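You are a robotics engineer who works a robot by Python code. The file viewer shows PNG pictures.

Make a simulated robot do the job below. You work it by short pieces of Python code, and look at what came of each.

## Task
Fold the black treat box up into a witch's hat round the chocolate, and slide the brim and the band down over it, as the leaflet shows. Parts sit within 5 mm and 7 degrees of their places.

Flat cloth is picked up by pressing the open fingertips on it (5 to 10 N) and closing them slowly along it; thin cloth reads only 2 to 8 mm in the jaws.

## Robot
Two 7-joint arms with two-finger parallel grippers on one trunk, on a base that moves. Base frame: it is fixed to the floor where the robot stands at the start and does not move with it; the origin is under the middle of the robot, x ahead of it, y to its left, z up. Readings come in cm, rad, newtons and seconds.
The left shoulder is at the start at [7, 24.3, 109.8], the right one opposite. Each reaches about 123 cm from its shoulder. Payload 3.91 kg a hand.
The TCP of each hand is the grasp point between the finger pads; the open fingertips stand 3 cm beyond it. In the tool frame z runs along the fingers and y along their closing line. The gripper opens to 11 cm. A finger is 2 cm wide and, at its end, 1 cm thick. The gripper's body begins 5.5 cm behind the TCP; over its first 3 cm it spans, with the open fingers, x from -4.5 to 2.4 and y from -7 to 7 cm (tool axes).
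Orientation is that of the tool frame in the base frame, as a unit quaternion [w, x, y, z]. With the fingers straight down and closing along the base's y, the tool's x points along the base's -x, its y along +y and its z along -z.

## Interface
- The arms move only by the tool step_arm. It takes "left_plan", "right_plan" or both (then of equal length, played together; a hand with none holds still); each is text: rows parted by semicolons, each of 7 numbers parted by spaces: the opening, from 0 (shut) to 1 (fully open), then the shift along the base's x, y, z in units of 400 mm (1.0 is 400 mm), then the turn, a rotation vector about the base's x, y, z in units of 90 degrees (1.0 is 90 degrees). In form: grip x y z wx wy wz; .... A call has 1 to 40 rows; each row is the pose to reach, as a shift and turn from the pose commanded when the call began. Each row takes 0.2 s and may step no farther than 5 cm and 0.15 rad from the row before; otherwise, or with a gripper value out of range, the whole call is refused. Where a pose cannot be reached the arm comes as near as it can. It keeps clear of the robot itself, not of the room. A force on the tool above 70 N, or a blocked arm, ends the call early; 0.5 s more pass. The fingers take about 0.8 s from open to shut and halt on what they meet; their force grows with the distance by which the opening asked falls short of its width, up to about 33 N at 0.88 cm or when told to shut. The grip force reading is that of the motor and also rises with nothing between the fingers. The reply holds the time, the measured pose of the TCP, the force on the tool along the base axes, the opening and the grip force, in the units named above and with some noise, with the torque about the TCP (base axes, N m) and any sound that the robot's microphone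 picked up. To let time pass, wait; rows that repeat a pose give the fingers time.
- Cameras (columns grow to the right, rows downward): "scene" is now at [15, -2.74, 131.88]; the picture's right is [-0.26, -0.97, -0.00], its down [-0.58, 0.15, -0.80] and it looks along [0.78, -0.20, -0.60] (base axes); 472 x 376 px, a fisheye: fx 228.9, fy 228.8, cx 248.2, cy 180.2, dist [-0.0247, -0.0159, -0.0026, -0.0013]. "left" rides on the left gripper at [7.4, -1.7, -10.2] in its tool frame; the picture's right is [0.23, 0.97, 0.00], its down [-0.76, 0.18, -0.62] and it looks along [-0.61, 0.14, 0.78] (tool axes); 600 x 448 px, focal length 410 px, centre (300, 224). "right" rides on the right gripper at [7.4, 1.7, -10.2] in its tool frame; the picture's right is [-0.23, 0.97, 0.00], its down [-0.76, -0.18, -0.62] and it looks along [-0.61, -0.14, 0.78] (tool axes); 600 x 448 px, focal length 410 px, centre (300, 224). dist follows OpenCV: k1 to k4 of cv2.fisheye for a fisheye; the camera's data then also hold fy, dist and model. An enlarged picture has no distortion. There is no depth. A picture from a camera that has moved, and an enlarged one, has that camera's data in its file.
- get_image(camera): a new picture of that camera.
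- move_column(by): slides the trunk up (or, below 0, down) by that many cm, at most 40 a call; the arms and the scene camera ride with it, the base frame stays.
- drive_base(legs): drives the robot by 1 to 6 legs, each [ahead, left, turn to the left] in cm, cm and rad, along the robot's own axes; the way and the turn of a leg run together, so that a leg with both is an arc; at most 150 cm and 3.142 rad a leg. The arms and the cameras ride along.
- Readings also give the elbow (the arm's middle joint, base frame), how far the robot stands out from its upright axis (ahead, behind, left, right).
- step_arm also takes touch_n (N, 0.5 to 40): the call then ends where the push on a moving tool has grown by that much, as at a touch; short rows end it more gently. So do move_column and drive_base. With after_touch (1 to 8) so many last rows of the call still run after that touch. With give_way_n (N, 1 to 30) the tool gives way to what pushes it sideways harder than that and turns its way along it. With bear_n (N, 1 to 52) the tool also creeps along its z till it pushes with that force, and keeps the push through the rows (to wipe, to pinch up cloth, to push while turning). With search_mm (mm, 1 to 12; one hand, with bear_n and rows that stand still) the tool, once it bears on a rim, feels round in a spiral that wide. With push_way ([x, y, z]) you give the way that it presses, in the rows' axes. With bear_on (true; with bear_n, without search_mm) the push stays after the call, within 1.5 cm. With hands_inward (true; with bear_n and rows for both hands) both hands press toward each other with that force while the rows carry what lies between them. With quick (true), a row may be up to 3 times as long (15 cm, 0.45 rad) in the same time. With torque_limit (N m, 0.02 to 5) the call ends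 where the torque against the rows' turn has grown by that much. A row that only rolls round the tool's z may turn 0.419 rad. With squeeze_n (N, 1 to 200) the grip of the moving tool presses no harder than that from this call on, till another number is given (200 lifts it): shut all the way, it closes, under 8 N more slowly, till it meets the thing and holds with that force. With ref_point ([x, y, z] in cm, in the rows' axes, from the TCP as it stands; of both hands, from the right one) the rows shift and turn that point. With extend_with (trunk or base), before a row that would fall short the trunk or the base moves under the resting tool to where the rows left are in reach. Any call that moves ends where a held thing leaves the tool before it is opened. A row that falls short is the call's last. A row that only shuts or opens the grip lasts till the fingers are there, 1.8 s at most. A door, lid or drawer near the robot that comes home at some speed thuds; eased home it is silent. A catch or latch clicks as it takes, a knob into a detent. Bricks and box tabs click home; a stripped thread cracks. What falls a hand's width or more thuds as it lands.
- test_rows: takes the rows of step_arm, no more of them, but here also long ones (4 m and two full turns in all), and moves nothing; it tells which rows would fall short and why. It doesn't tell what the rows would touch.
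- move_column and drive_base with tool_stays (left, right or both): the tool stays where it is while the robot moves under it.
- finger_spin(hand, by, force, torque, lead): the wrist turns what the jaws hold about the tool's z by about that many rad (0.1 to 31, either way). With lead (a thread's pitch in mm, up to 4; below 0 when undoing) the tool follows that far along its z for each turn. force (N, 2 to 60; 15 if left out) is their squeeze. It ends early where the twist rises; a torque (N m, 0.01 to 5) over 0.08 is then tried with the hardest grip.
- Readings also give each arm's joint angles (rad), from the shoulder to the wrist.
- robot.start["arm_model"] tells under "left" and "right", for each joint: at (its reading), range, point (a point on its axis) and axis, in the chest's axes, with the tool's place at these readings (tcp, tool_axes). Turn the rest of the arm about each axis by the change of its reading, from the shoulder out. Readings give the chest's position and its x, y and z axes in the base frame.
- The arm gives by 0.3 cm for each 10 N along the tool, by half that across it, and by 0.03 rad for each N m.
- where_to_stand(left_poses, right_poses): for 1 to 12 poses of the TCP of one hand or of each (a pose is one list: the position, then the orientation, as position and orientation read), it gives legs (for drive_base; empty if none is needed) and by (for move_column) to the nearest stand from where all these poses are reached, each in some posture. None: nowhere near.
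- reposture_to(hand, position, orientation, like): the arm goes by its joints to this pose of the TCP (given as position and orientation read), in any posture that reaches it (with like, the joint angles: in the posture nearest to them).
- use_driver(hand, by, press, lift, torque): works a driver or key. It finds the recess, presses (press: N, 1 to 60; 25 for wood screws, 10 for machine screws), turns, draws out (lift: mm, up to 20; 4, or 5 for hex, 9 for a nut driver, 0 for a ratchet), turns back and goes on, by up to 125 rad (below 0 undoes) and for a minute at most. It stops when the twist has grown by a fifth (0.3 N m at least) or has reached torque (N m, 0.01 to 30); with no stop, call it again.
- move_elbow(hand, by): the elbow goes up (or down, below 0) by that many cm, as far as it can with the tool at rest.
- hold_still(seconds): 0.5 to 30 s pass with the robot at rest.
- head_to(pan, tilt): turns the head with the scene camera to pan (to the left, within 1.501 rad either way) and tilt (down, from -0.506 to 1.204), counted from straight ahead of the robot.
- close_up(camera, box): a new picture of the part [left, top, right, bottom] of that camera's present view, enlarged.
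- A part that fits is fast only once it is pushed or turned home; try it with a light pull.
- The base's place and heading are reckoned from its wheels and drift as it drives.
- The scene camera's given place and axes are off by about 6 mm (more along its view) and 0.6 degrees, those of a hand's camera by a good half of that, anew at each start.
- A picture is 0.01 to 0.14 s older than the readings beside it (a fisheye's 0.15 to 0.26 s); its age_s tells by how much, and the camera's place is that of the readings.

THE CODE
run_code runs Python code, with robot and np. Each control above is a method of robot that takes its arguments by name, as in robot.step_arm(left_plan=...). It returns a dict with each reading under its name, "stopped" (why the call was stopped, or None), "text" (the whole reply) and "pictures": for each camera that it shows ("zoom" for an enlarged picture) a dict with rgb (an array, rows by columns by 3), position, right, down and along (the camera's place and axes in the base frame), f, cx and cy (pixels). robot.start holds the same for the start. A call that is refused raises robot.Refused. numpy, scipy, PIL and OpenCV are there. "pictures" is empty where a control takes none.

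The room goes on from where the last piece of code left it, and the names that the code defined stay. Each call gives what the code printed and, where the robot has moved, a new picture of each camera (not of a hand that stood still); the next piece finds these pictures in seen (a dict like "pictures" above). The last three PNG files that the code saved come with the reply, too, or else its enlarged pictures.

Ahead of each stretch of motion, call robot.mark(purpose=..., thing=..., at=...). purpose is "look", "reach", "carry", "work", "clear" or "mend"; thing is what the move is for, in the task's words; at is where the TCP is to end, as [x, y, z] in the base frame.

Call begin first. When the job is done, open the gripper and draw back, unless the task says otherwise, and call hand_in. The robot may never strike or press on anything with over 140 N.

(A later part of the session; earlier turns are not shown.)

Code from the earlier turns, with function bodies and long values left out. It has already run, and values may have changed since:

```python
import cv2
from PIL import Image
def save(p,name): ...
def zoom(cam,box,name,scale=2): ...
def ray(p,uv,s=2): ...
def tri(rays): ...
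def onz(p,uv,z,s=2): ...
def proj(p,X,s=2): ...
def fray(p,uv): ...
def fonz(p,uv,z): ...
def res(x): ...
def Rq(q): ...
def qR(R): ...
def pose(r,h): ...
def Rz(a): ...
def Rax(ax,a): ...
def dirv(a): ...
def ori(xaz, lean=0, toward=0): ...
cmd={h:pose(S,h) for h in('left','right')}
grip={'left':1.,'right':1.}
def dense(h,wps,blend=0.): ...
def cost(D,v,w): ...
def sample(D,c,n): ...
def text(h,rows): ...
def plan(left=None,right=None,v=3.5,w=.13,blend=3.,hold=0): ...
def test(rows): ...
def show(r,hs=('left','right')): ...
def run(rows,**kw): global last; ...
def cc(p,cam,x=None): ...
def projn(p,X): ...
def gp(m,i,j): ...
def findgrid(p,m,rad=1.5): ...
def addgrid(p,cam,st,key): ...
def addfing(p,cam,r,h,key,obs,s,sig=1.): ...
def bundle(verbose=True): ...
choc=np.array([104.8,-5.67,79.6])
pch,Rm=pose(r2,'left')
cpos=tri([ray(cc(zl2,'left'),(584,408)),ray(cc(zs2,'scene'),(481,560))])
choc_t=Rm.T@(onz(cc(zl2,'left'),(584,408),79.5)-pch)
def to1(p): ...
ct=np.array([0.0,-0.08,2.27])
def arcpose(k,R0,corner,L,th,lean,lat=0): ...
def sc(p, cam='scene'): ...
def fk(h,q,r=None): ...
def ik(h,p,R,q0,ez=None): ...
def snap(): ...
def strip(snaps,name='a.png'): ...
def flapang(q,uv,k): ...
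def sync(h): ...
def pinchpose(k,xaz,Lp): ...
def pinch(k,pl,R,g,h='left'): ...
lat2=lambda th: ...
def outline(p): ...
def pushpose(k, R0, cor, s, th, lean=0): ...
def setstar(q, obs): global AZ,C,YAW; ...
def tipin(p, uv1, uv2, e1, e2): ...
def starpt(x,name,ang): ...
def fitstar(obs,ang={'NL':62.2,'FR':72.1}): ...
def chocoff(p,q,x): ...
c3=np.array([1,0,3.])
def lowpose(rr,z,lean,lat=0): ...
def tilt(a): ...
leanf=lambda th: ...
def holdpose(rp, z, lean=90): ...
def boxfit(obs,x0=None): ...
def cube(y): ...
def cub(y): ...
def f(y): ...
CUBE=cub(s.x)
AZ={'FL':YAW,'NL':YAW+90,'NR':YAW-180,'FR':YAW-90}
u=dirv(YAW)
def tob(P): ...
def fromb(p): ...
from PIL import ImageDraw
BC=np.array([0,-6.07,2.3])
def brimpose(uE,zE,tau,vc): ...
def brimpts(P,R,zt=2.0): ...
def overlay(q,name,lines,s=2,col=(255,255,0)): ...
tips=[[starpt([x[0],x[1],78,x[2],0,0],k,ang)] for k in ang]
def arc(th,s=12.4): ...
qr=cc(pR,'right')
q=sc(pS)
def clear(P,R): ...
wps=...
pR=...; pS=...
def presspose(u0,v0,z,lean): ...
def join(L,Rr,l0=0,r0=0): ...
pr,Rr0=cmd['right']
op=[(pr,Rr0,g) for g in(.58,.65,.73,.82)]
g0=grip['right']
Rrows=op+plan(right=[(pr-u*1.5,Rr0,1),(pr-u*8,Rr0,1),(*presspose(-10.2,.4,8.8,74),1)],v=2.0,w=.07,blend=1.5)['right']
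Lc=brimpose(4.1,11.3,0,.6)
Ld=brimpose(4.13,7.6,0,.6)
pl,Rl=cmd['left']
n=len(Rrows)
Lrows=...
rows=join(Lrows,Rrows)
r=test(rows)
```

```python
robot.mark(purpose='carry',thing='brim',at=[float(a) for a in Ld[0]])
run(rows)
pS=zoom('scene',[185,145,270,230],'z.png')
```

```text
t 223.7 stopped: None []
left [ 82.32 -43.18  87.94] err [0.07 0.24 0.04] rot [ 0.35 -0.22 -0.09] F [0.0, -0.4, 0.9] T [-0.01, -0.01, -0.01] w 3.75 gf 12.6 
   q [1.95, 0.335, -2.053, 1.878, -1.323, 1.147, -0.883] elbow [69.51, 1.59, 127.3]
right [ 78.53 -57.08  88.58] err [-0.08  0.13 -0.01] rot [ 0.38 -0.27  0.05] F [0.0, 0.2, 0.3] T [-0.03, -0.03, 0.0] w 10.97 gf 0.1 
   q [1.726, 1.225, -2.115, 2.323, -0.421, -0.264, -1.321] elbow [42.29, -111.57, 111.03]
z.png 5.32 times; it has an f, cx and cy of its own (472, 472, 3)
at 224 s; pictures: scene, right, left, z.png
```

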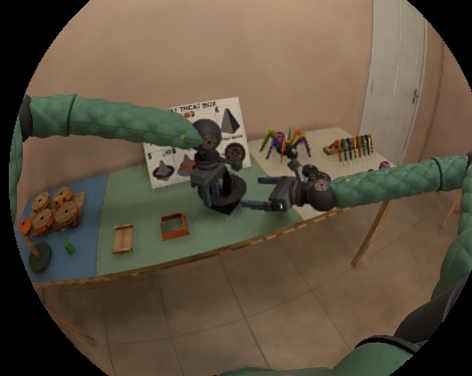

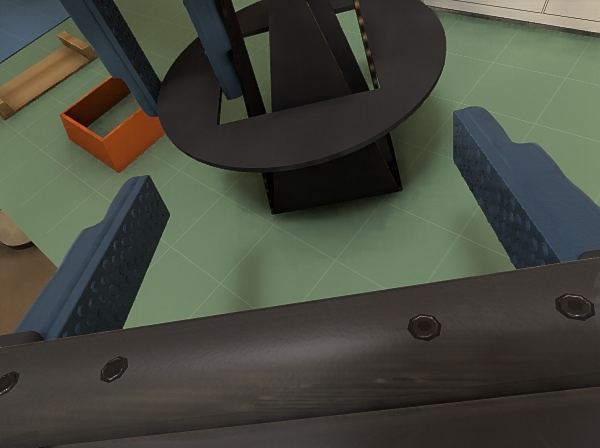

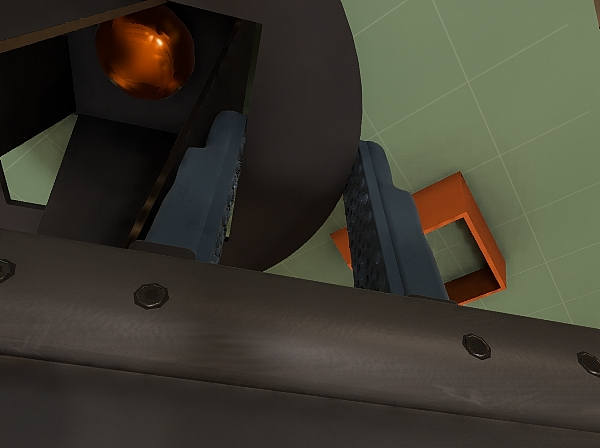

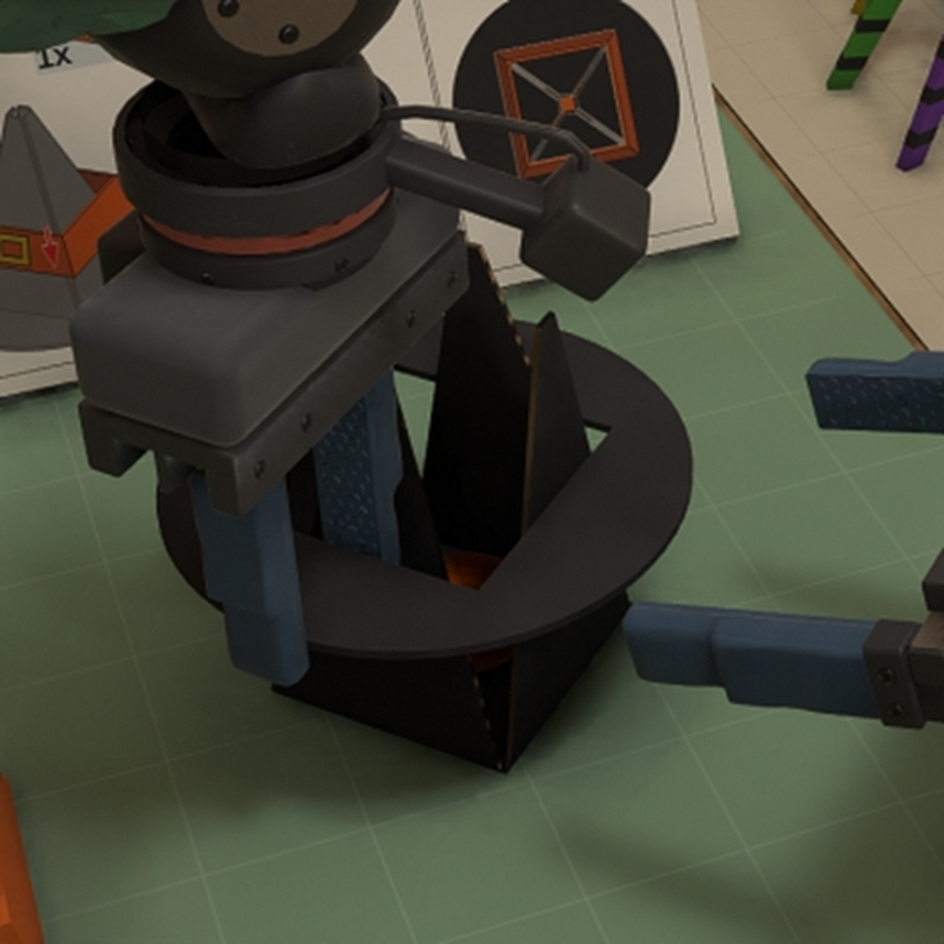

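```python
q=sc(pS);qr=cc(seen['right'],'right');ql=cc(seen['left'],'left')
sq=[fromb((a*4.2,b*4.2,.1)) for a,b in((1,1),(1,-1),(-1,-1),(-1,1),(1,1))]
pl,Rl=cmd['left']
fing=[[pl+Rl@np.array([a,s*1.9,z]) for a,z in((1,-5),(1,3),(-1,3),(-1,-5))] for s in(1,-1)]
overlay(qr,'b.png',list(brimpts(*cmd['left']))+[sq]+fing)
overlay(ql,'a.png',[sq,[fromb((0,0,2.2))]])
for lean in (72,68,64):
    test(plan(right=[(*presspose(0,.6,8.5,lean),1),(*presspose(0,.3,4,60),1),(*presspose(0,0,1,58),1)]))
print(robot.start['arm_model']['right'])
```

```text
7 rows: every row is in reach
7 rows: every row is in reach
7 rows: every row is in reach
{'at': [0.16476, 1.85406, 0.09477, 2.15007, -1.19747, 1.62647, -2.56302], 'range': [[-1.15192, 2.96706], [-0.40143, 2.56563], [-2.56563, 2.56563], [0.03491, 2.51327], [-2.86234, 2.86234], [-2.00713, 2.00713], [-3.00197, 3.00197]], 'point': [[6.09, -15.27, 0.17], [6.09, -23.93, 0.19], [5.31, -39.5, 4.71], [7.07, -75.71, 16.2], [22.2, -69.89, 18.65], [50.51, -51.29, 20.89], [50.6, -51.32, 15.39]], 'axis': [[0.0, -1.0, 0.0029], [-0.9851, -0.0005, -0.1722], [-0.0481, -0.9593, 0.2781], [-0.2578, 0.2809, 0.9245], [0.834, 0.5479, 0.0661], [-0.5483, 0.8362, -0.0125], [0.0157, -0.0047, -0.9999]], 'slides': [False, False, False, False, False, False, False], 'tcp': [50.81, -51.38, 1.9], 'tool_axes': [[-0.9999, -0.0019, -0.0156], [-0.0019, 1.0, -0.0047], [0.0157, -0.0047, -0.9999]]}
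at 224 s; pictures: scene, b.png, a.png
```

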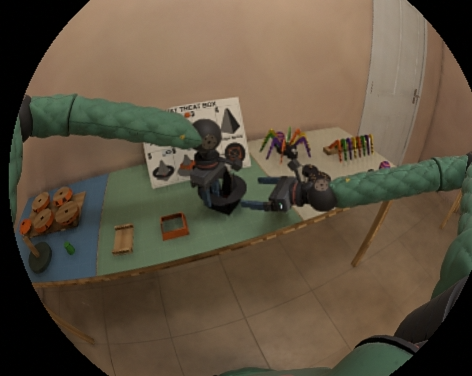

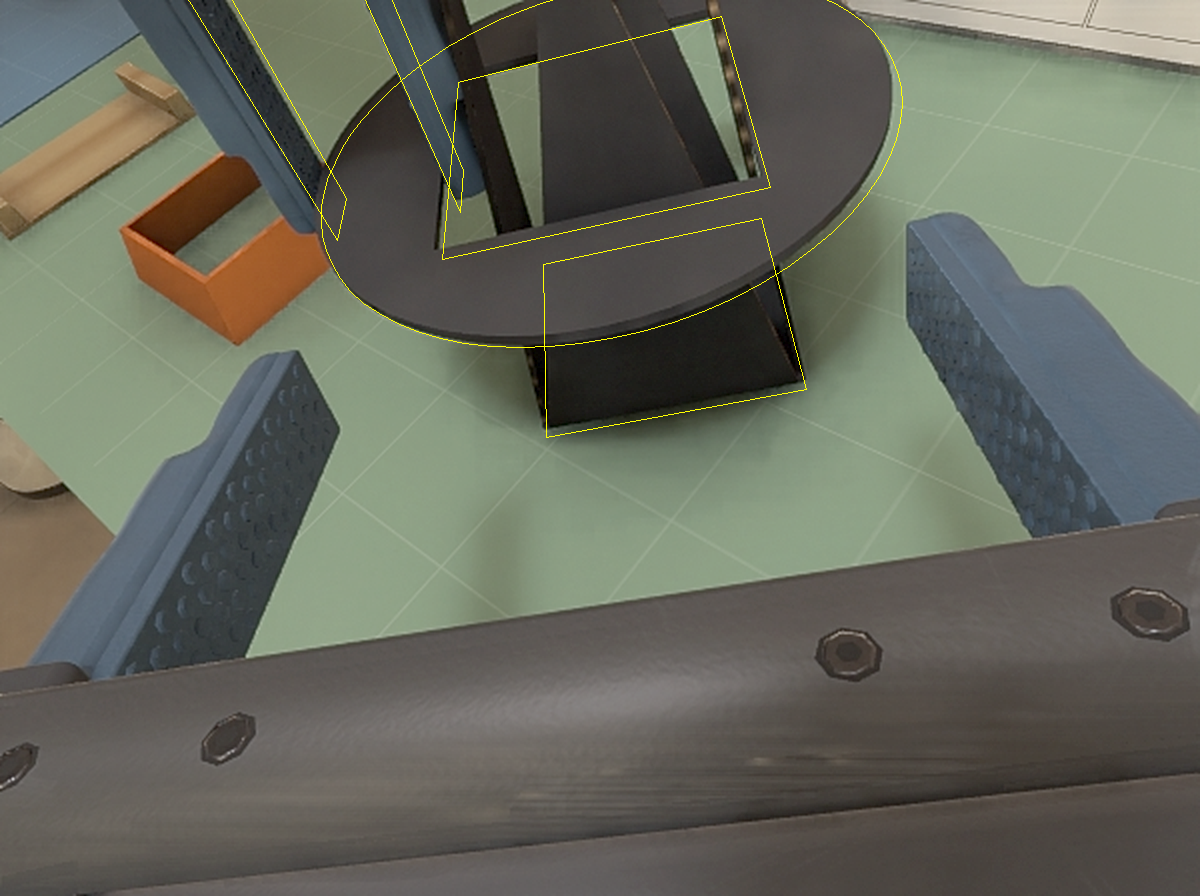

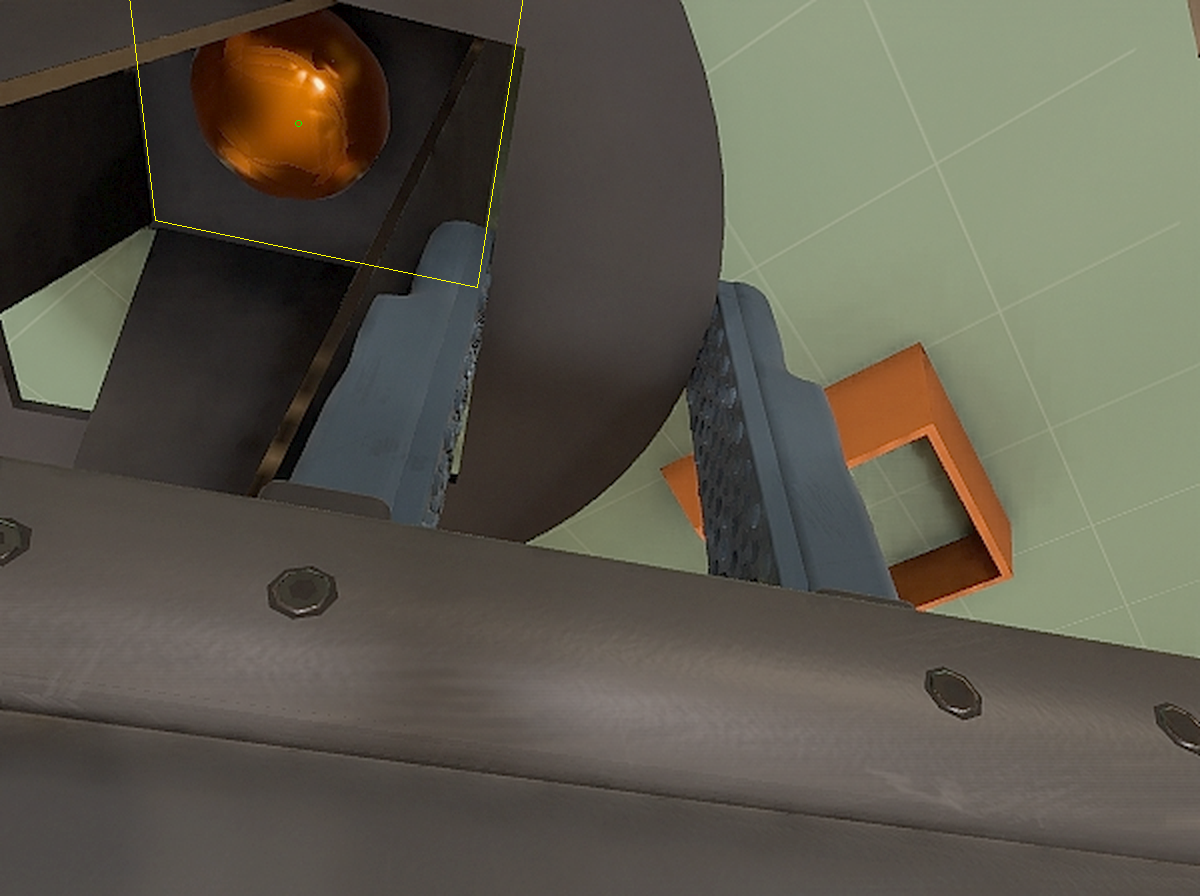

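```python
pL=zoom('left',[40,0,280,180],'z.png');qz=cc(pL,'left')
im=Image.open('z.png').point(lambda a:255*(a/255)**.55);im.save('z.png')
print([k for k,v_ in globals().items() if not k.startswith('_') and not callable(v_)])
```

```text
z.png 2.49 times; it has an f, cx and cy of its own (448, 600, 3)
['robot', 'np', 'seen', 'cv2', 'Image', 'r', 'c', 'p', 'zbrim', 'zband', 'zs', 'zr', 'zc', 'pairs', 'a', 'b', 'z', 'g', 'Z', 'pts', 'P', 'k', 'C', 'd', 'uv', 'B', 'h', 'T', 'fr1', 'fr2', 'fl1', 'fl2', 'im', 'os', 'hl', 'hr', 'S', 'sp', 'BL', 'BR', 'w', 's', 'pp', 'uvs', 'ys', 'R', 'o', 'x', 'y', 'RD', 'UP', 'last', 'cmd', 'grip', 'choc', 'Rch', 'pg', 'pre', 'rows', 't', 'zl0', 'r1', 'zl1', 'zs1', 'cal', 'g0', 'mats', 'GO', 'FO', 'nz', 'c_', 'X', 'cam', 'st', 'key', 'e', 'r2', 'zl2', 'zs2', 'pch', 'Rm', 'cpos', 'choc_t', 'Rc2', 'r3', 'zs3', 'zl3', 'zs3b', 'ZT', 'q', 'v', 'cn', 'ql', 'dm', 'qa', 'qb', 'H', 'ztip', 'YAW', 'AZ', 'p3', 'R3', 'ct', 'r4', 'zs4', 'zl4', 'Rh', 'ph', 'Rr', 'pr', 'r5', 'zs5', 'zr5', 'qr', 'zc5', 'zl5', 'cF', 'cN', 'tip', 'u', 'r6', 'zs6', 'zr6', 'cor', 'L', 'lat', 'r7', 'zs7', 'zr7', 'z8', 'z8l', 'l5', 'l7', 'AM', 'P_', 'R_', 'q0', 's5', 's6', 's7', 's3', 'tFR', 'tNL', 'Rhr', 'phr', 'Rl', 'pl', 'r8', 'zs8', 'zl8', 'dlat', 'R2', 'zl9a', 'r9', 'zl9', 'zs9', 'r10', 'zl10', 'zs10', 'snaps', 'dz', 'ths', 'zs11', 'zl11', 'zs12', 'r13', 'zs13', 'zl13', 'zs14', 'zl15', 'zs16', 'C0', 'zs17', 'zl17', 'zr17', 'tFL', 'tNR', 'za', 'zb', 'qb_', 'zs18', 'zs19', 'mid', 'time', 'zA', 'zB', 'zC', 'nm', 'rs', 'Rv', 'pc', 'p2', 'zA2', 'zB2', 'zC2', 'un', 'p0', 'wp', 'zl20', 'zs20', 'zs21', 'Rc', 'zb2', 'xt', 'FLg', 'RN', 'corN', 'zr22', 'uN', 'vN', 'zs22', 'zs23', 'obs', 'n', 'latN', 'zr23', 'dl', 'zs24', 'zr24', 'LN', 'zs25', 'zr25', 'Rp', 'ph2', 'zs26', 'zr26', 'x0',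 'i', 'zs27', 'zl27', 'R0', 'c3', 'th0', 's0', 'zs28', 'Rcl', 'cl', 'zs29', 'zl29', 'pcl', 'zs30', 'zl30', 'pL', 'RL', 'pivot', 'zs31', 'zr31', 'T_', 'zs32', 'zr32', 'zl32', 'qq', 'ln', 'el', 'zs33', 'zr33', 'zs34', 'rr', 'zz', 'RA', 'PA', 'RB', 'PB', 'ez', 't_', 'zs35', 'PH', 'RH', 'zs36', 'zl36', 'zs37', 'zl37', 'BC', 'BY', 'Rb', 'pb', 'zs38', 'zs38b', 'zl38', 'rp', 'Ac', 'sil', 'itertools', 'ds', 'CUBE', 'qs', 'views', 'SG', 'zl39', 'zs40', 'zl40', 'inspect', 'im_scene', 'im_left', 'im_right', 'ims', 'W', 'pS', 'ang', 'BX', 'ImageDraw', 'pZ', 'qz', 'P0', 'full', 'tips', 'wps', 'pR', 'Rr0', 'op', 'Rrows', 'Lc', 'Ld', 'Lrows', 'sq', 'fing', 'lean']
at 224 s; pictures: z.png
```

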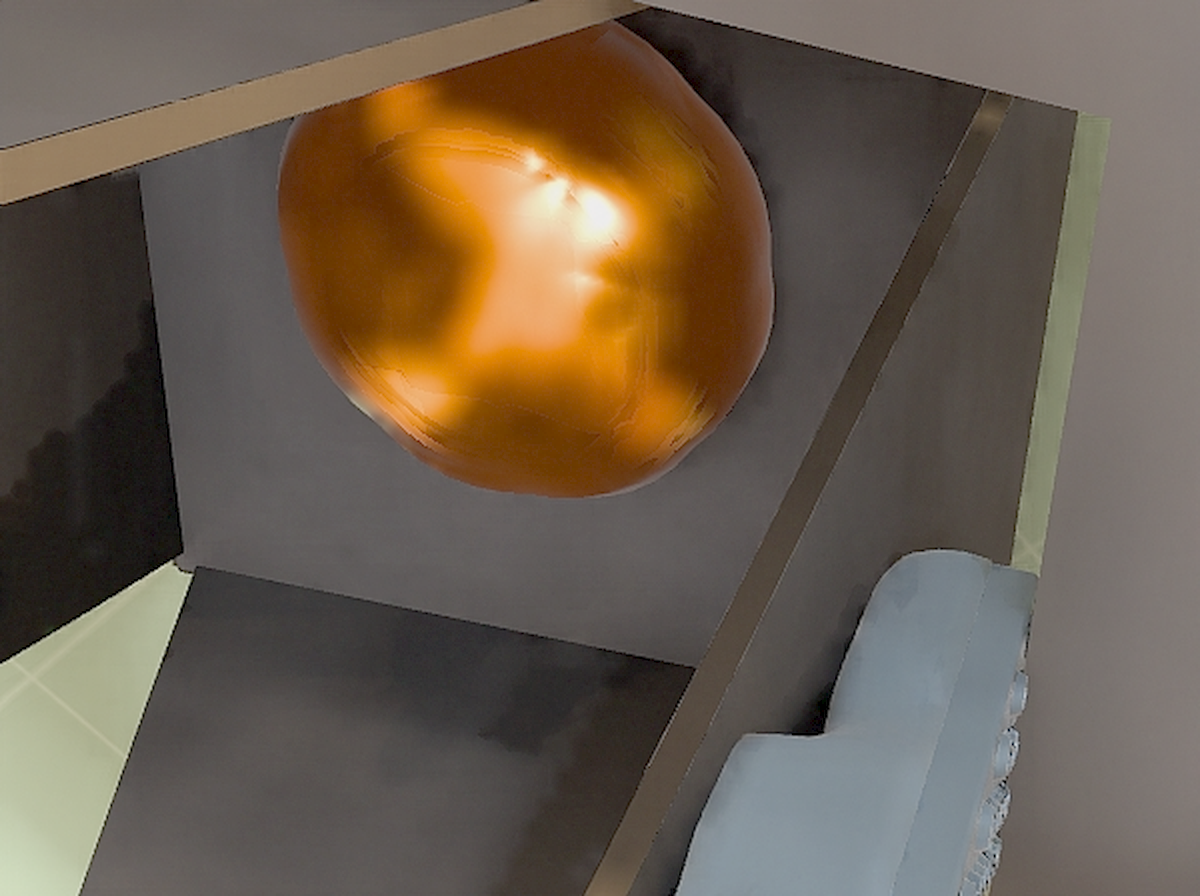

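```python
print('choc',choc,choc_t,cpos,pch,c3,ct)
for uv in [(140,176),(183,553),(197,566),(697,668),(178,571)]: print(uv,tob(onz(qz,uv,78.2)))
for uv in [(1078,114),(1011,560)]: print('NL outer',uv,tob(onz(qz,uv,78.1)))
out=[(293,120),(279,200),(290,280),(320,350),(370,415),(440,473),(520,493),(600,495),(680,458),(735,400),(772,320),(770,240),(745,160),(690,85),(620,25)]
D=np.array([ray(qz,a)[1] for a in out]);w_=np.linalg.lstsq(D,np.ones(len(D)),rcond=None)[0];ax=w_/np.linalg.norm(w_);al=np.arccos(1/np.linalg.norm(w_))
o=qz['position']
for zc_ in (1.2,1.5,1.8,2.1,2.4):
    X=o+ax*(78+zc_-o[2])/ax[2];print(zc_,tob(X),'R',np.linalg.norm(X-o)*np.sin(al))
W=Image.new('RGB',(1200,900))
for i,nm in enumerate(['zc','zl0','zs3','zc5']):
    W.paste(Image.fromarray(globals()[nm]['rgb'].astype(np.uint8)),((i%2)*600,(i//2)*450))
W.save('w.png')
```

```text
choc [104.8   -5.67  79.6 ] [ 0.01 -0.18  2.27] (array([104.88,  -5.64,  79.38]), [0.01, 0.01]) [103.99  -5.41  81.63] [1. 0. 3.] [ 0.   -0.08  2.27]
(140, 176) [ 0.45 -4.21  0.2 ]
(183, 553) [ 4.22 -4.22  0.2 ]
(197, 566) [ 4.33 -4.09  0.2 ]
(697, 668) [4.32 1.03 0.2 ]
(178, 571) [ 4.44 -4.29  0.2 ]
NL outer (1078, 114) [-2.03  4.13  0.1 ]
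NL outer (1011, 560) [2.37 4.15 0.1 ]
1.2 [-0.03 -0.37  1.2 ] R 2.0645375744447008
1.5 [-0.14 -0.28  1.5 ] R 2.032014456749943
1.8 [-0.25 -0.2   1.8 ] R 1.9994913390551854
2.1 [-0.37 -0.11  2.1 ] R 1.9669682213604276
2.4 [-0.48 -0.03  2.4 ] R 1.9344451036656682
at 224 s; pictures: w.png
```

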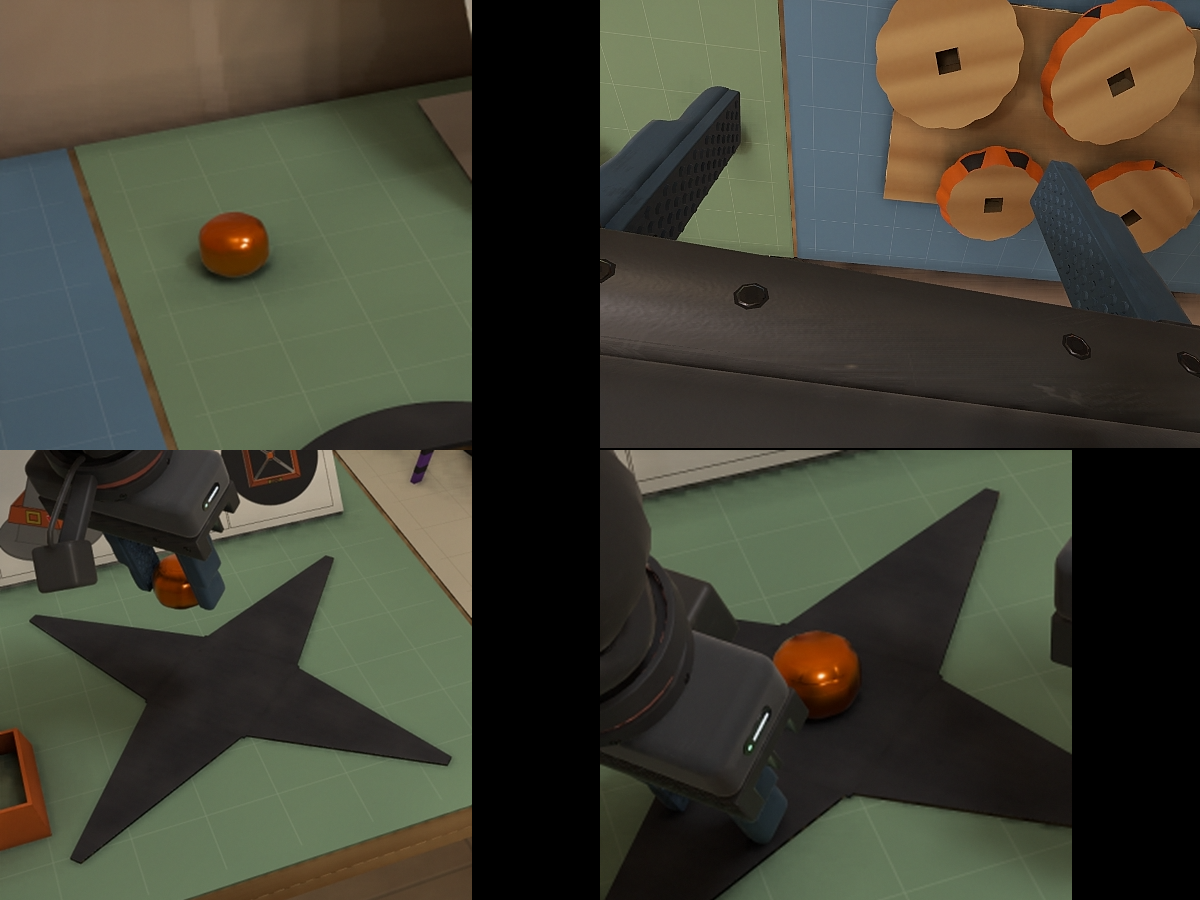

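```python
names=['zl17','zr17','zA','zB','zC','zA2','zB2','zC2','zl20','zs20','zs21','zb2','zr22','zs22','zr24','zr26','zs27','zl27','zl29','zl30','zr31','zl32','zr32','zr33','zs34','zl36','zl37','zl38','zl39','zl40']
W=Image.new('RGB',(1800,1150));d=ImageDraw.Draw(W)
for i,nm in enumerate(names):
    o=globals()[nm]
    if isinstance(o,dict) and 'rgb' in o:
        W.paste(Image.fromarray(o['rgb'].astype(np.uint8)).resize((300,228)),((i%6)*300,(i//6)*230));d.text(((i%6)*300+3,(i//6)*230+3),nm,fill=(255,255,0))
W.save('w.png')
```

```text
at 224 s; pictures: w.png
```

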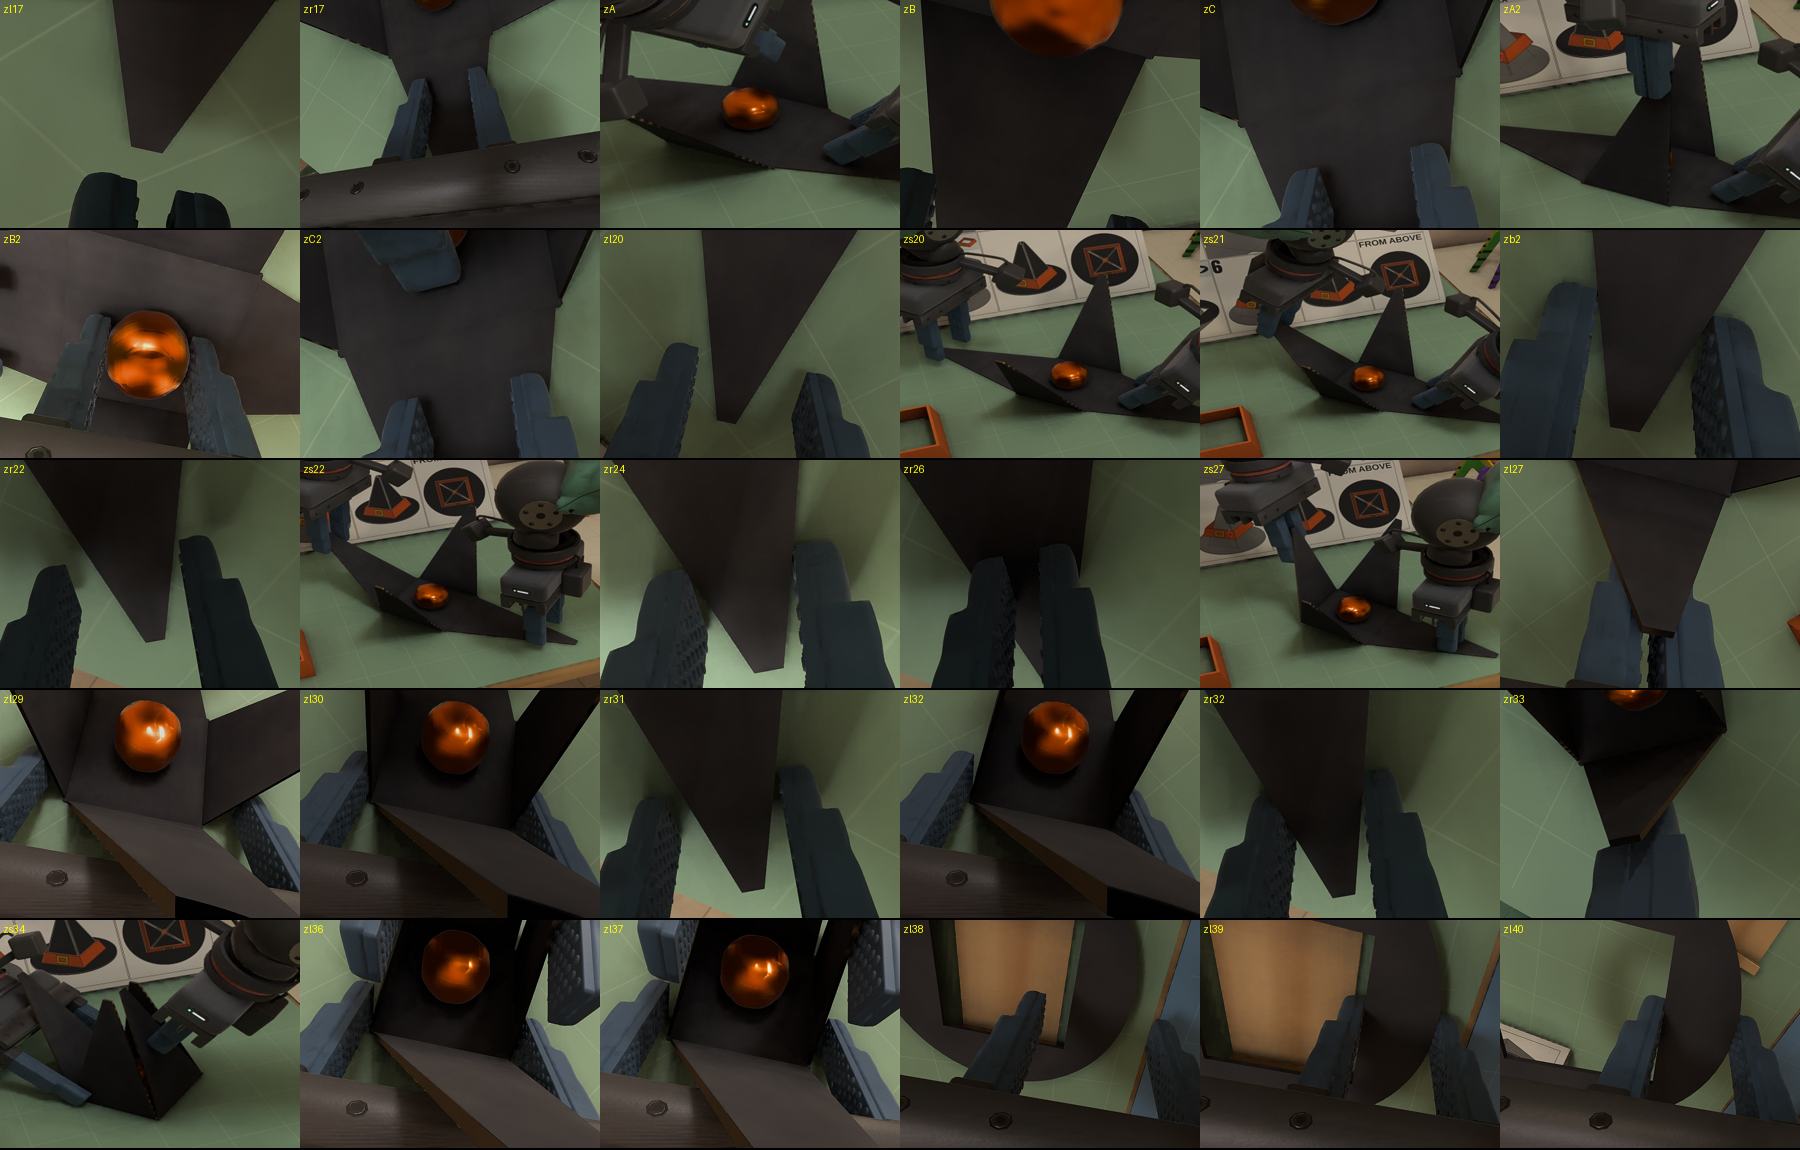

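```python
for nm in('zl29','zl37'):
    o=globals()[nm];im=Image.fromarray(o['rgb'].astype(np.uint8));im=im.resize((im.width*2,im.height*2),Image.LANCZOS).point(lambda a:255*(a/255)**.5);im.save(nm+'.png')
def chocray(q):
    a=q['rgb'].astype(float);m=((a[...,0]>1.6*a[...,2]+8)&(a[...,0]>1.25*a[...,1])).astype(np.uint8)
    m=cv2.morphologyEx(m,cv2.MORPH_OPEN,np.ones((5,5)))
    cs,_=cv2.findContours(m,cv2.RETR_EXTERNAL,cv2.CHAIN_APPROX_NONE)
    c=max(cs,key=lambda c:cv2.contourArea(c)**2/(cv2.arcLength(c,True)**2+1));c=cv2.convexHull(c);M=cv2.moments(c)
    mm=np.zeros_like(m);cv2.fillPoly(mm,[c],1);c=cv2.findContours(mm,cv2.RETR_EXTERNAL,cv2.CHAIN_APPROX_NONE)[0][0][:,0]
    D=np.array([ray(q,p_,1)[1] for p_ in c]);w_=np.linalg.lstsq(D,np.ones(len(D)),rcond=None)[0]
    print('bbox',c.min(0)*2,c.max(0)*2)
    return q['position'],w_/np.linalg.norm(w_),np.arccos(1/np.linalg.norm(w_))
for nm in('zl29','zl37'):
    o,ax_,al_=chocray(cc(globals()[nm],'left'));print(nm,tob(o))
    for zc_ in (1.2,1.5,1.8,2.1):
        X=o+ax_*(78+zc_-o[2])/ax_[2];print(zc_,tob(X),'R',np.linalg.norm(X-o)*np.sin(al_))
```

```text
bbox [460  40] [724 320]
zl29 [ 8.91 -1.14 14.25]
1.2 [-1.85 -0.09  1.2 ] R 2.0559037597078835
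1.5 [-1.61 -0.11  1.5 ] R 2.0086287822090503
1.8 [-1.36 -0.13  1.8 ] R 1.9613538047102177
2.1 [-1.11 -0.16  2.1 ] R 1.9140788272113851
bbox [484  60] [754 344]
zl37 [ 8.83 -1.65 13.9 ]
1.2 [-1.66 -0.27  1.2 ] R 2.059579104645563
1.5 [-1.41 -0.3   1.5 ] R 2.0109330698826566
1.8 [-1.16 -0.33  1.8 ] R 1.9622870351197512
2.1 [-0.91 -0.37  2.1 ] R 1.9136410003568456
at 224 s; pictures: zl29.png, zl37.png
```

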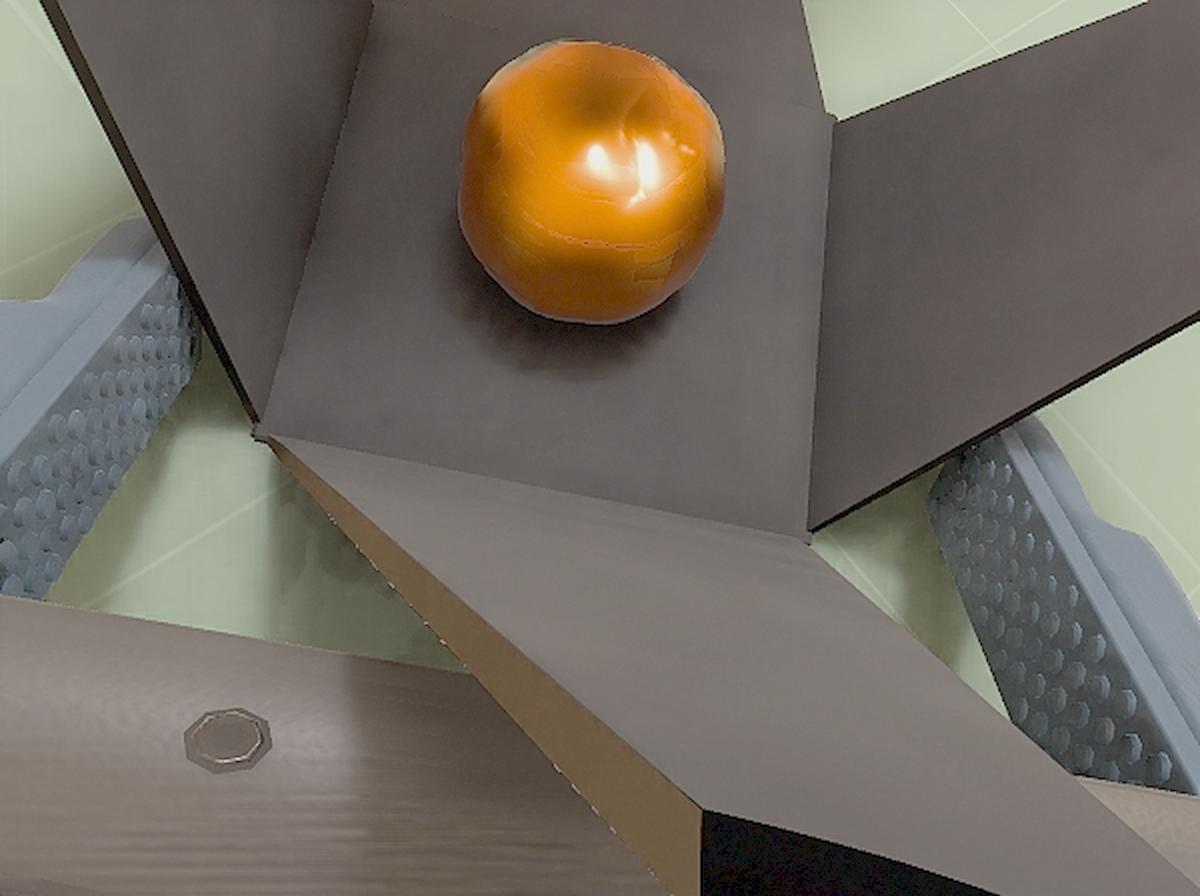

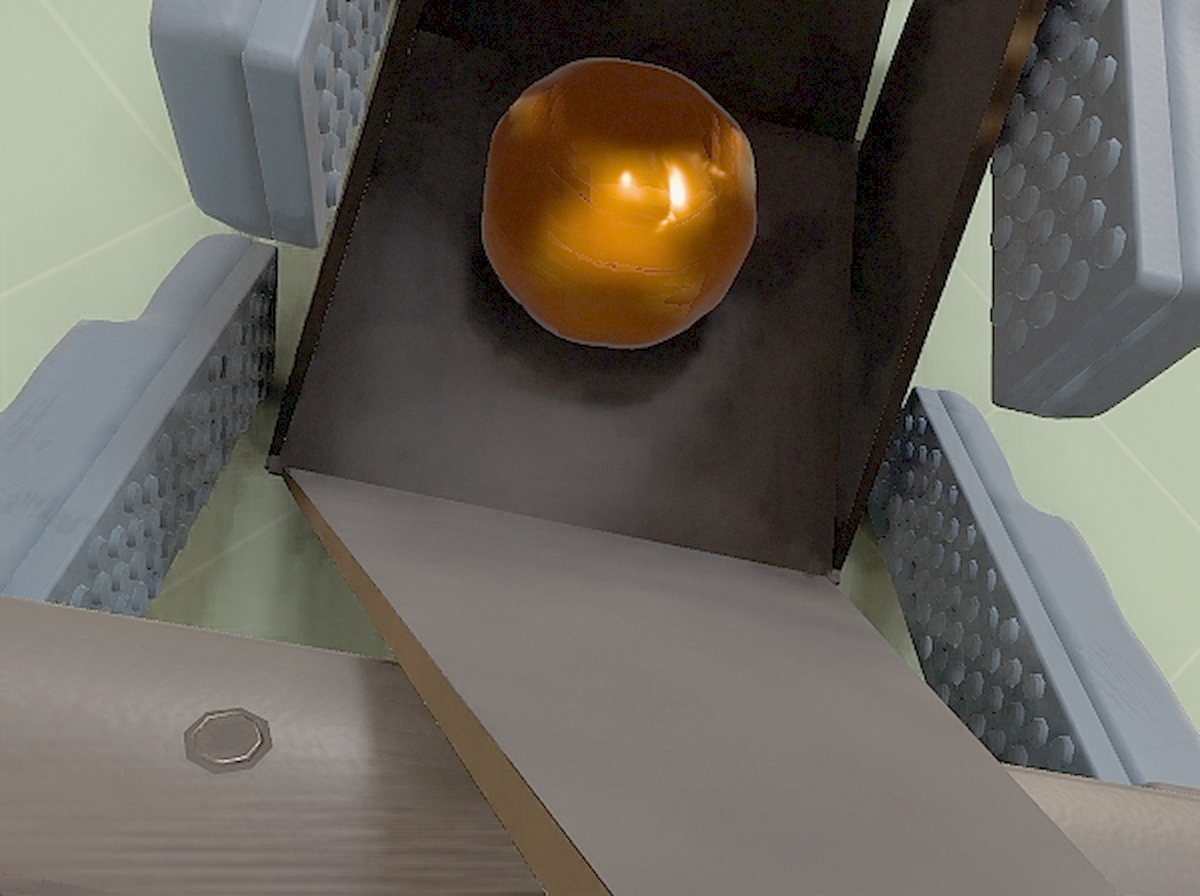

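```python
for nm,uvs in(('zl29',[(254,436),(811,544),(836,117)]),('zl37',[(267,469),(839,583),(417,29),(856,141),(284,464),(833,573)])):
    qq=cc(globals()[nm],'left');Pp=np.array([tob(onz(qq,a,78.2)) for a in uvs]);print(nm,Pp)
    print('centre',(Pp[0]+Pp[2])/2 if nm=='zl29' else Pp[2:].mean(0))
```

```text
zl29 [[ 2.98 -4.16  0.2 ]
 [ 2.9   4.27  0.2 ]
 [-5.48  4.2   0.2 ]]
centre [-1.25  0.02  0.2 ]
zl37 [[ 3.28 -4.43  0.2 ]
 [ 3.27  4.03  0.2 ]
 [-5.09 -3.98  0.2 ]
 [-5.17  3.89  0.2 ]
 [ 3.15 -4.23  0.2 ]
 [ 3.13  3.92  0.2 ]]
centre [-0.99 -0.1   0.2 ]
at 224 s; pictures: none, as the robot has not moved
```

```python
Pp=presspose(.3,.55,8.35,70)
rows=plan(right=[(*presspose(-3,.55,8.8,71),1),(*Pp,1)],v=1.6,w=.05,blend=1)
r=test(rows)
if 'every row' in r['text']:
    robot.mark(purpose='reach',thing='brim',at=[float(a) for a in Pp[0]])
    run(rows)
    pS=zoom('scene',[185,145,270,230],'z.png')
    pL=robot.get_image(camera='left')['pictures']['left'];Image.fromarray(pL['rgb'].astype(np.uint8)).save('l.png')
```

```text
9 rows: every row is in reach
t 226.2 stopped: None []
right [ 85.47 -48.99  88.14] err [ 0.01  0.08 -0.18] rot [ 0.31 -0.49  0.44] F [-0.5, 0.6, 0.8] T [0.01, 0.04, 0.02] w 10.97 gf 0.1 
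   q [1.799, 0.96, -2.162, 2.199, -0.255, -0.353, -1.328] elbow [53.97, -104.02, 115.15]
z.png 5.32 times; it has an f, cx and cy of its own (472, 472, 3)
at 226 s; pictures: scene, right, z.png, l.png
```

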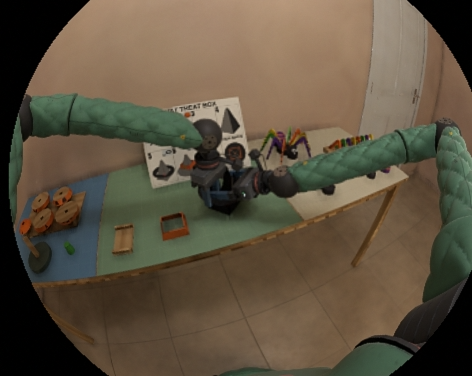

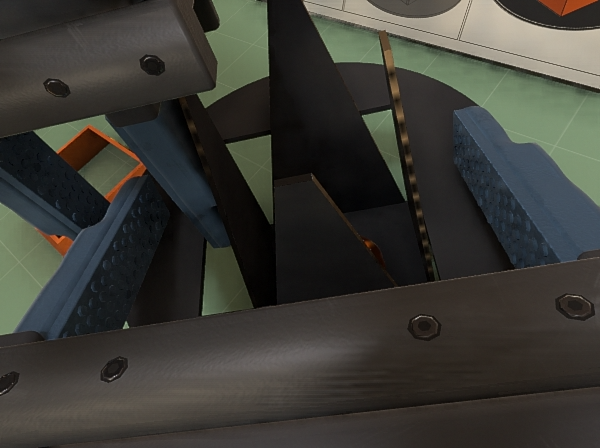

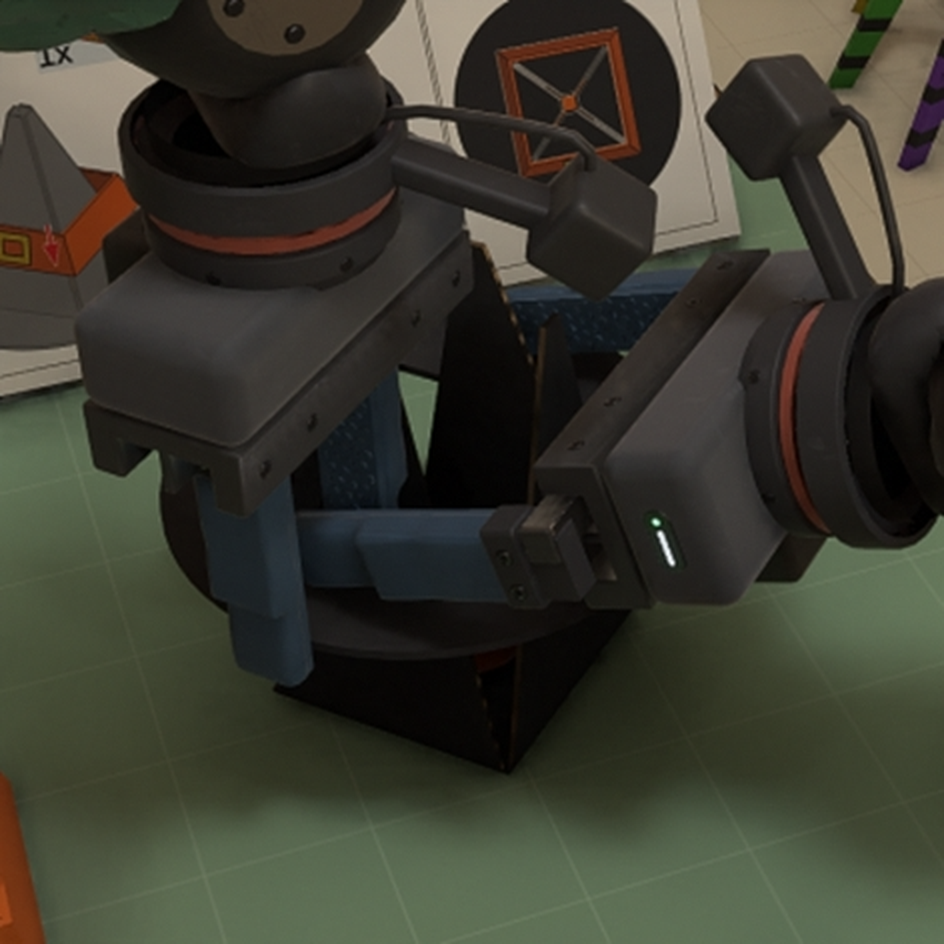

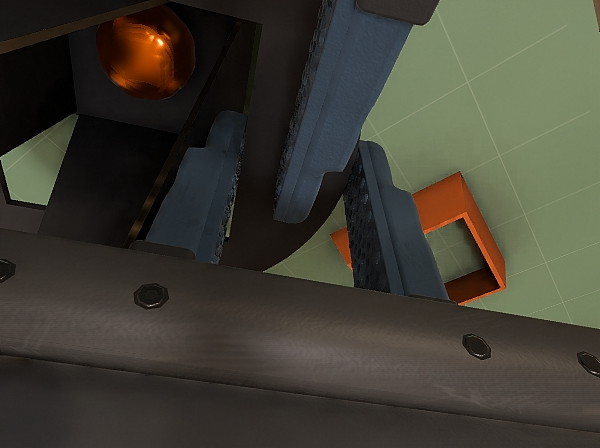

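```python
pl,Rl=cmd['left']
Pd=presspose(.35,-.1,2.5,62)
Rrows=plan(right=[(*presspose(.3,.5,6.6,69),1),(*presspose(.35,-.05,4.2,65),1),(*Pd,1)],v=.6,w=.03,blend=.5)['right']
rows=join([(pl,Rl,.425)],Rrows,0,3)
r=test(rows)
if 'every row' in r['text']:
    robot.mark(purpose='work',thing='brim',at=[float(a) for a in Pd[0]])
    run(rows)
    pS=zoom('scene',[185,145,270,230],'z.png')
```

```text
15 rows: every row is in reach
t 229.9 stopped: None []
left [ 82.34 -43.17  87.99] err [0.09 0.25 0.09] rot [ 0.41 -0.07 -0.19] F [-0.1, 0.6, 0.0] T [0.01, -0.03, 0.0] w 4.68 gf 0.0 
   q [1.951, 0.333, -2.051, 1.878, -1.321, 1.15, -0.883] elbow [69.94, 1.33, 127.35]
right [ 86.18 -49.12  82.74] err [ 0.01  0.11 -0.05] rot [ 0.12 -0.35  0.54] F [0.0, 0.5, 1.2] T [0.02, -0.03, 0.01] w 10.97 gf 0.1 
   q [1.854, 0.871, -2.297, 2.147, -0.161, -0.34, -1.363] elbow [56.88, -101.52, 117.84]
z.png 5.32 times; it has an f, cx and cy of its own (472, 472, 3)
at 230 s; pictures: scene, right, left, z.png
```

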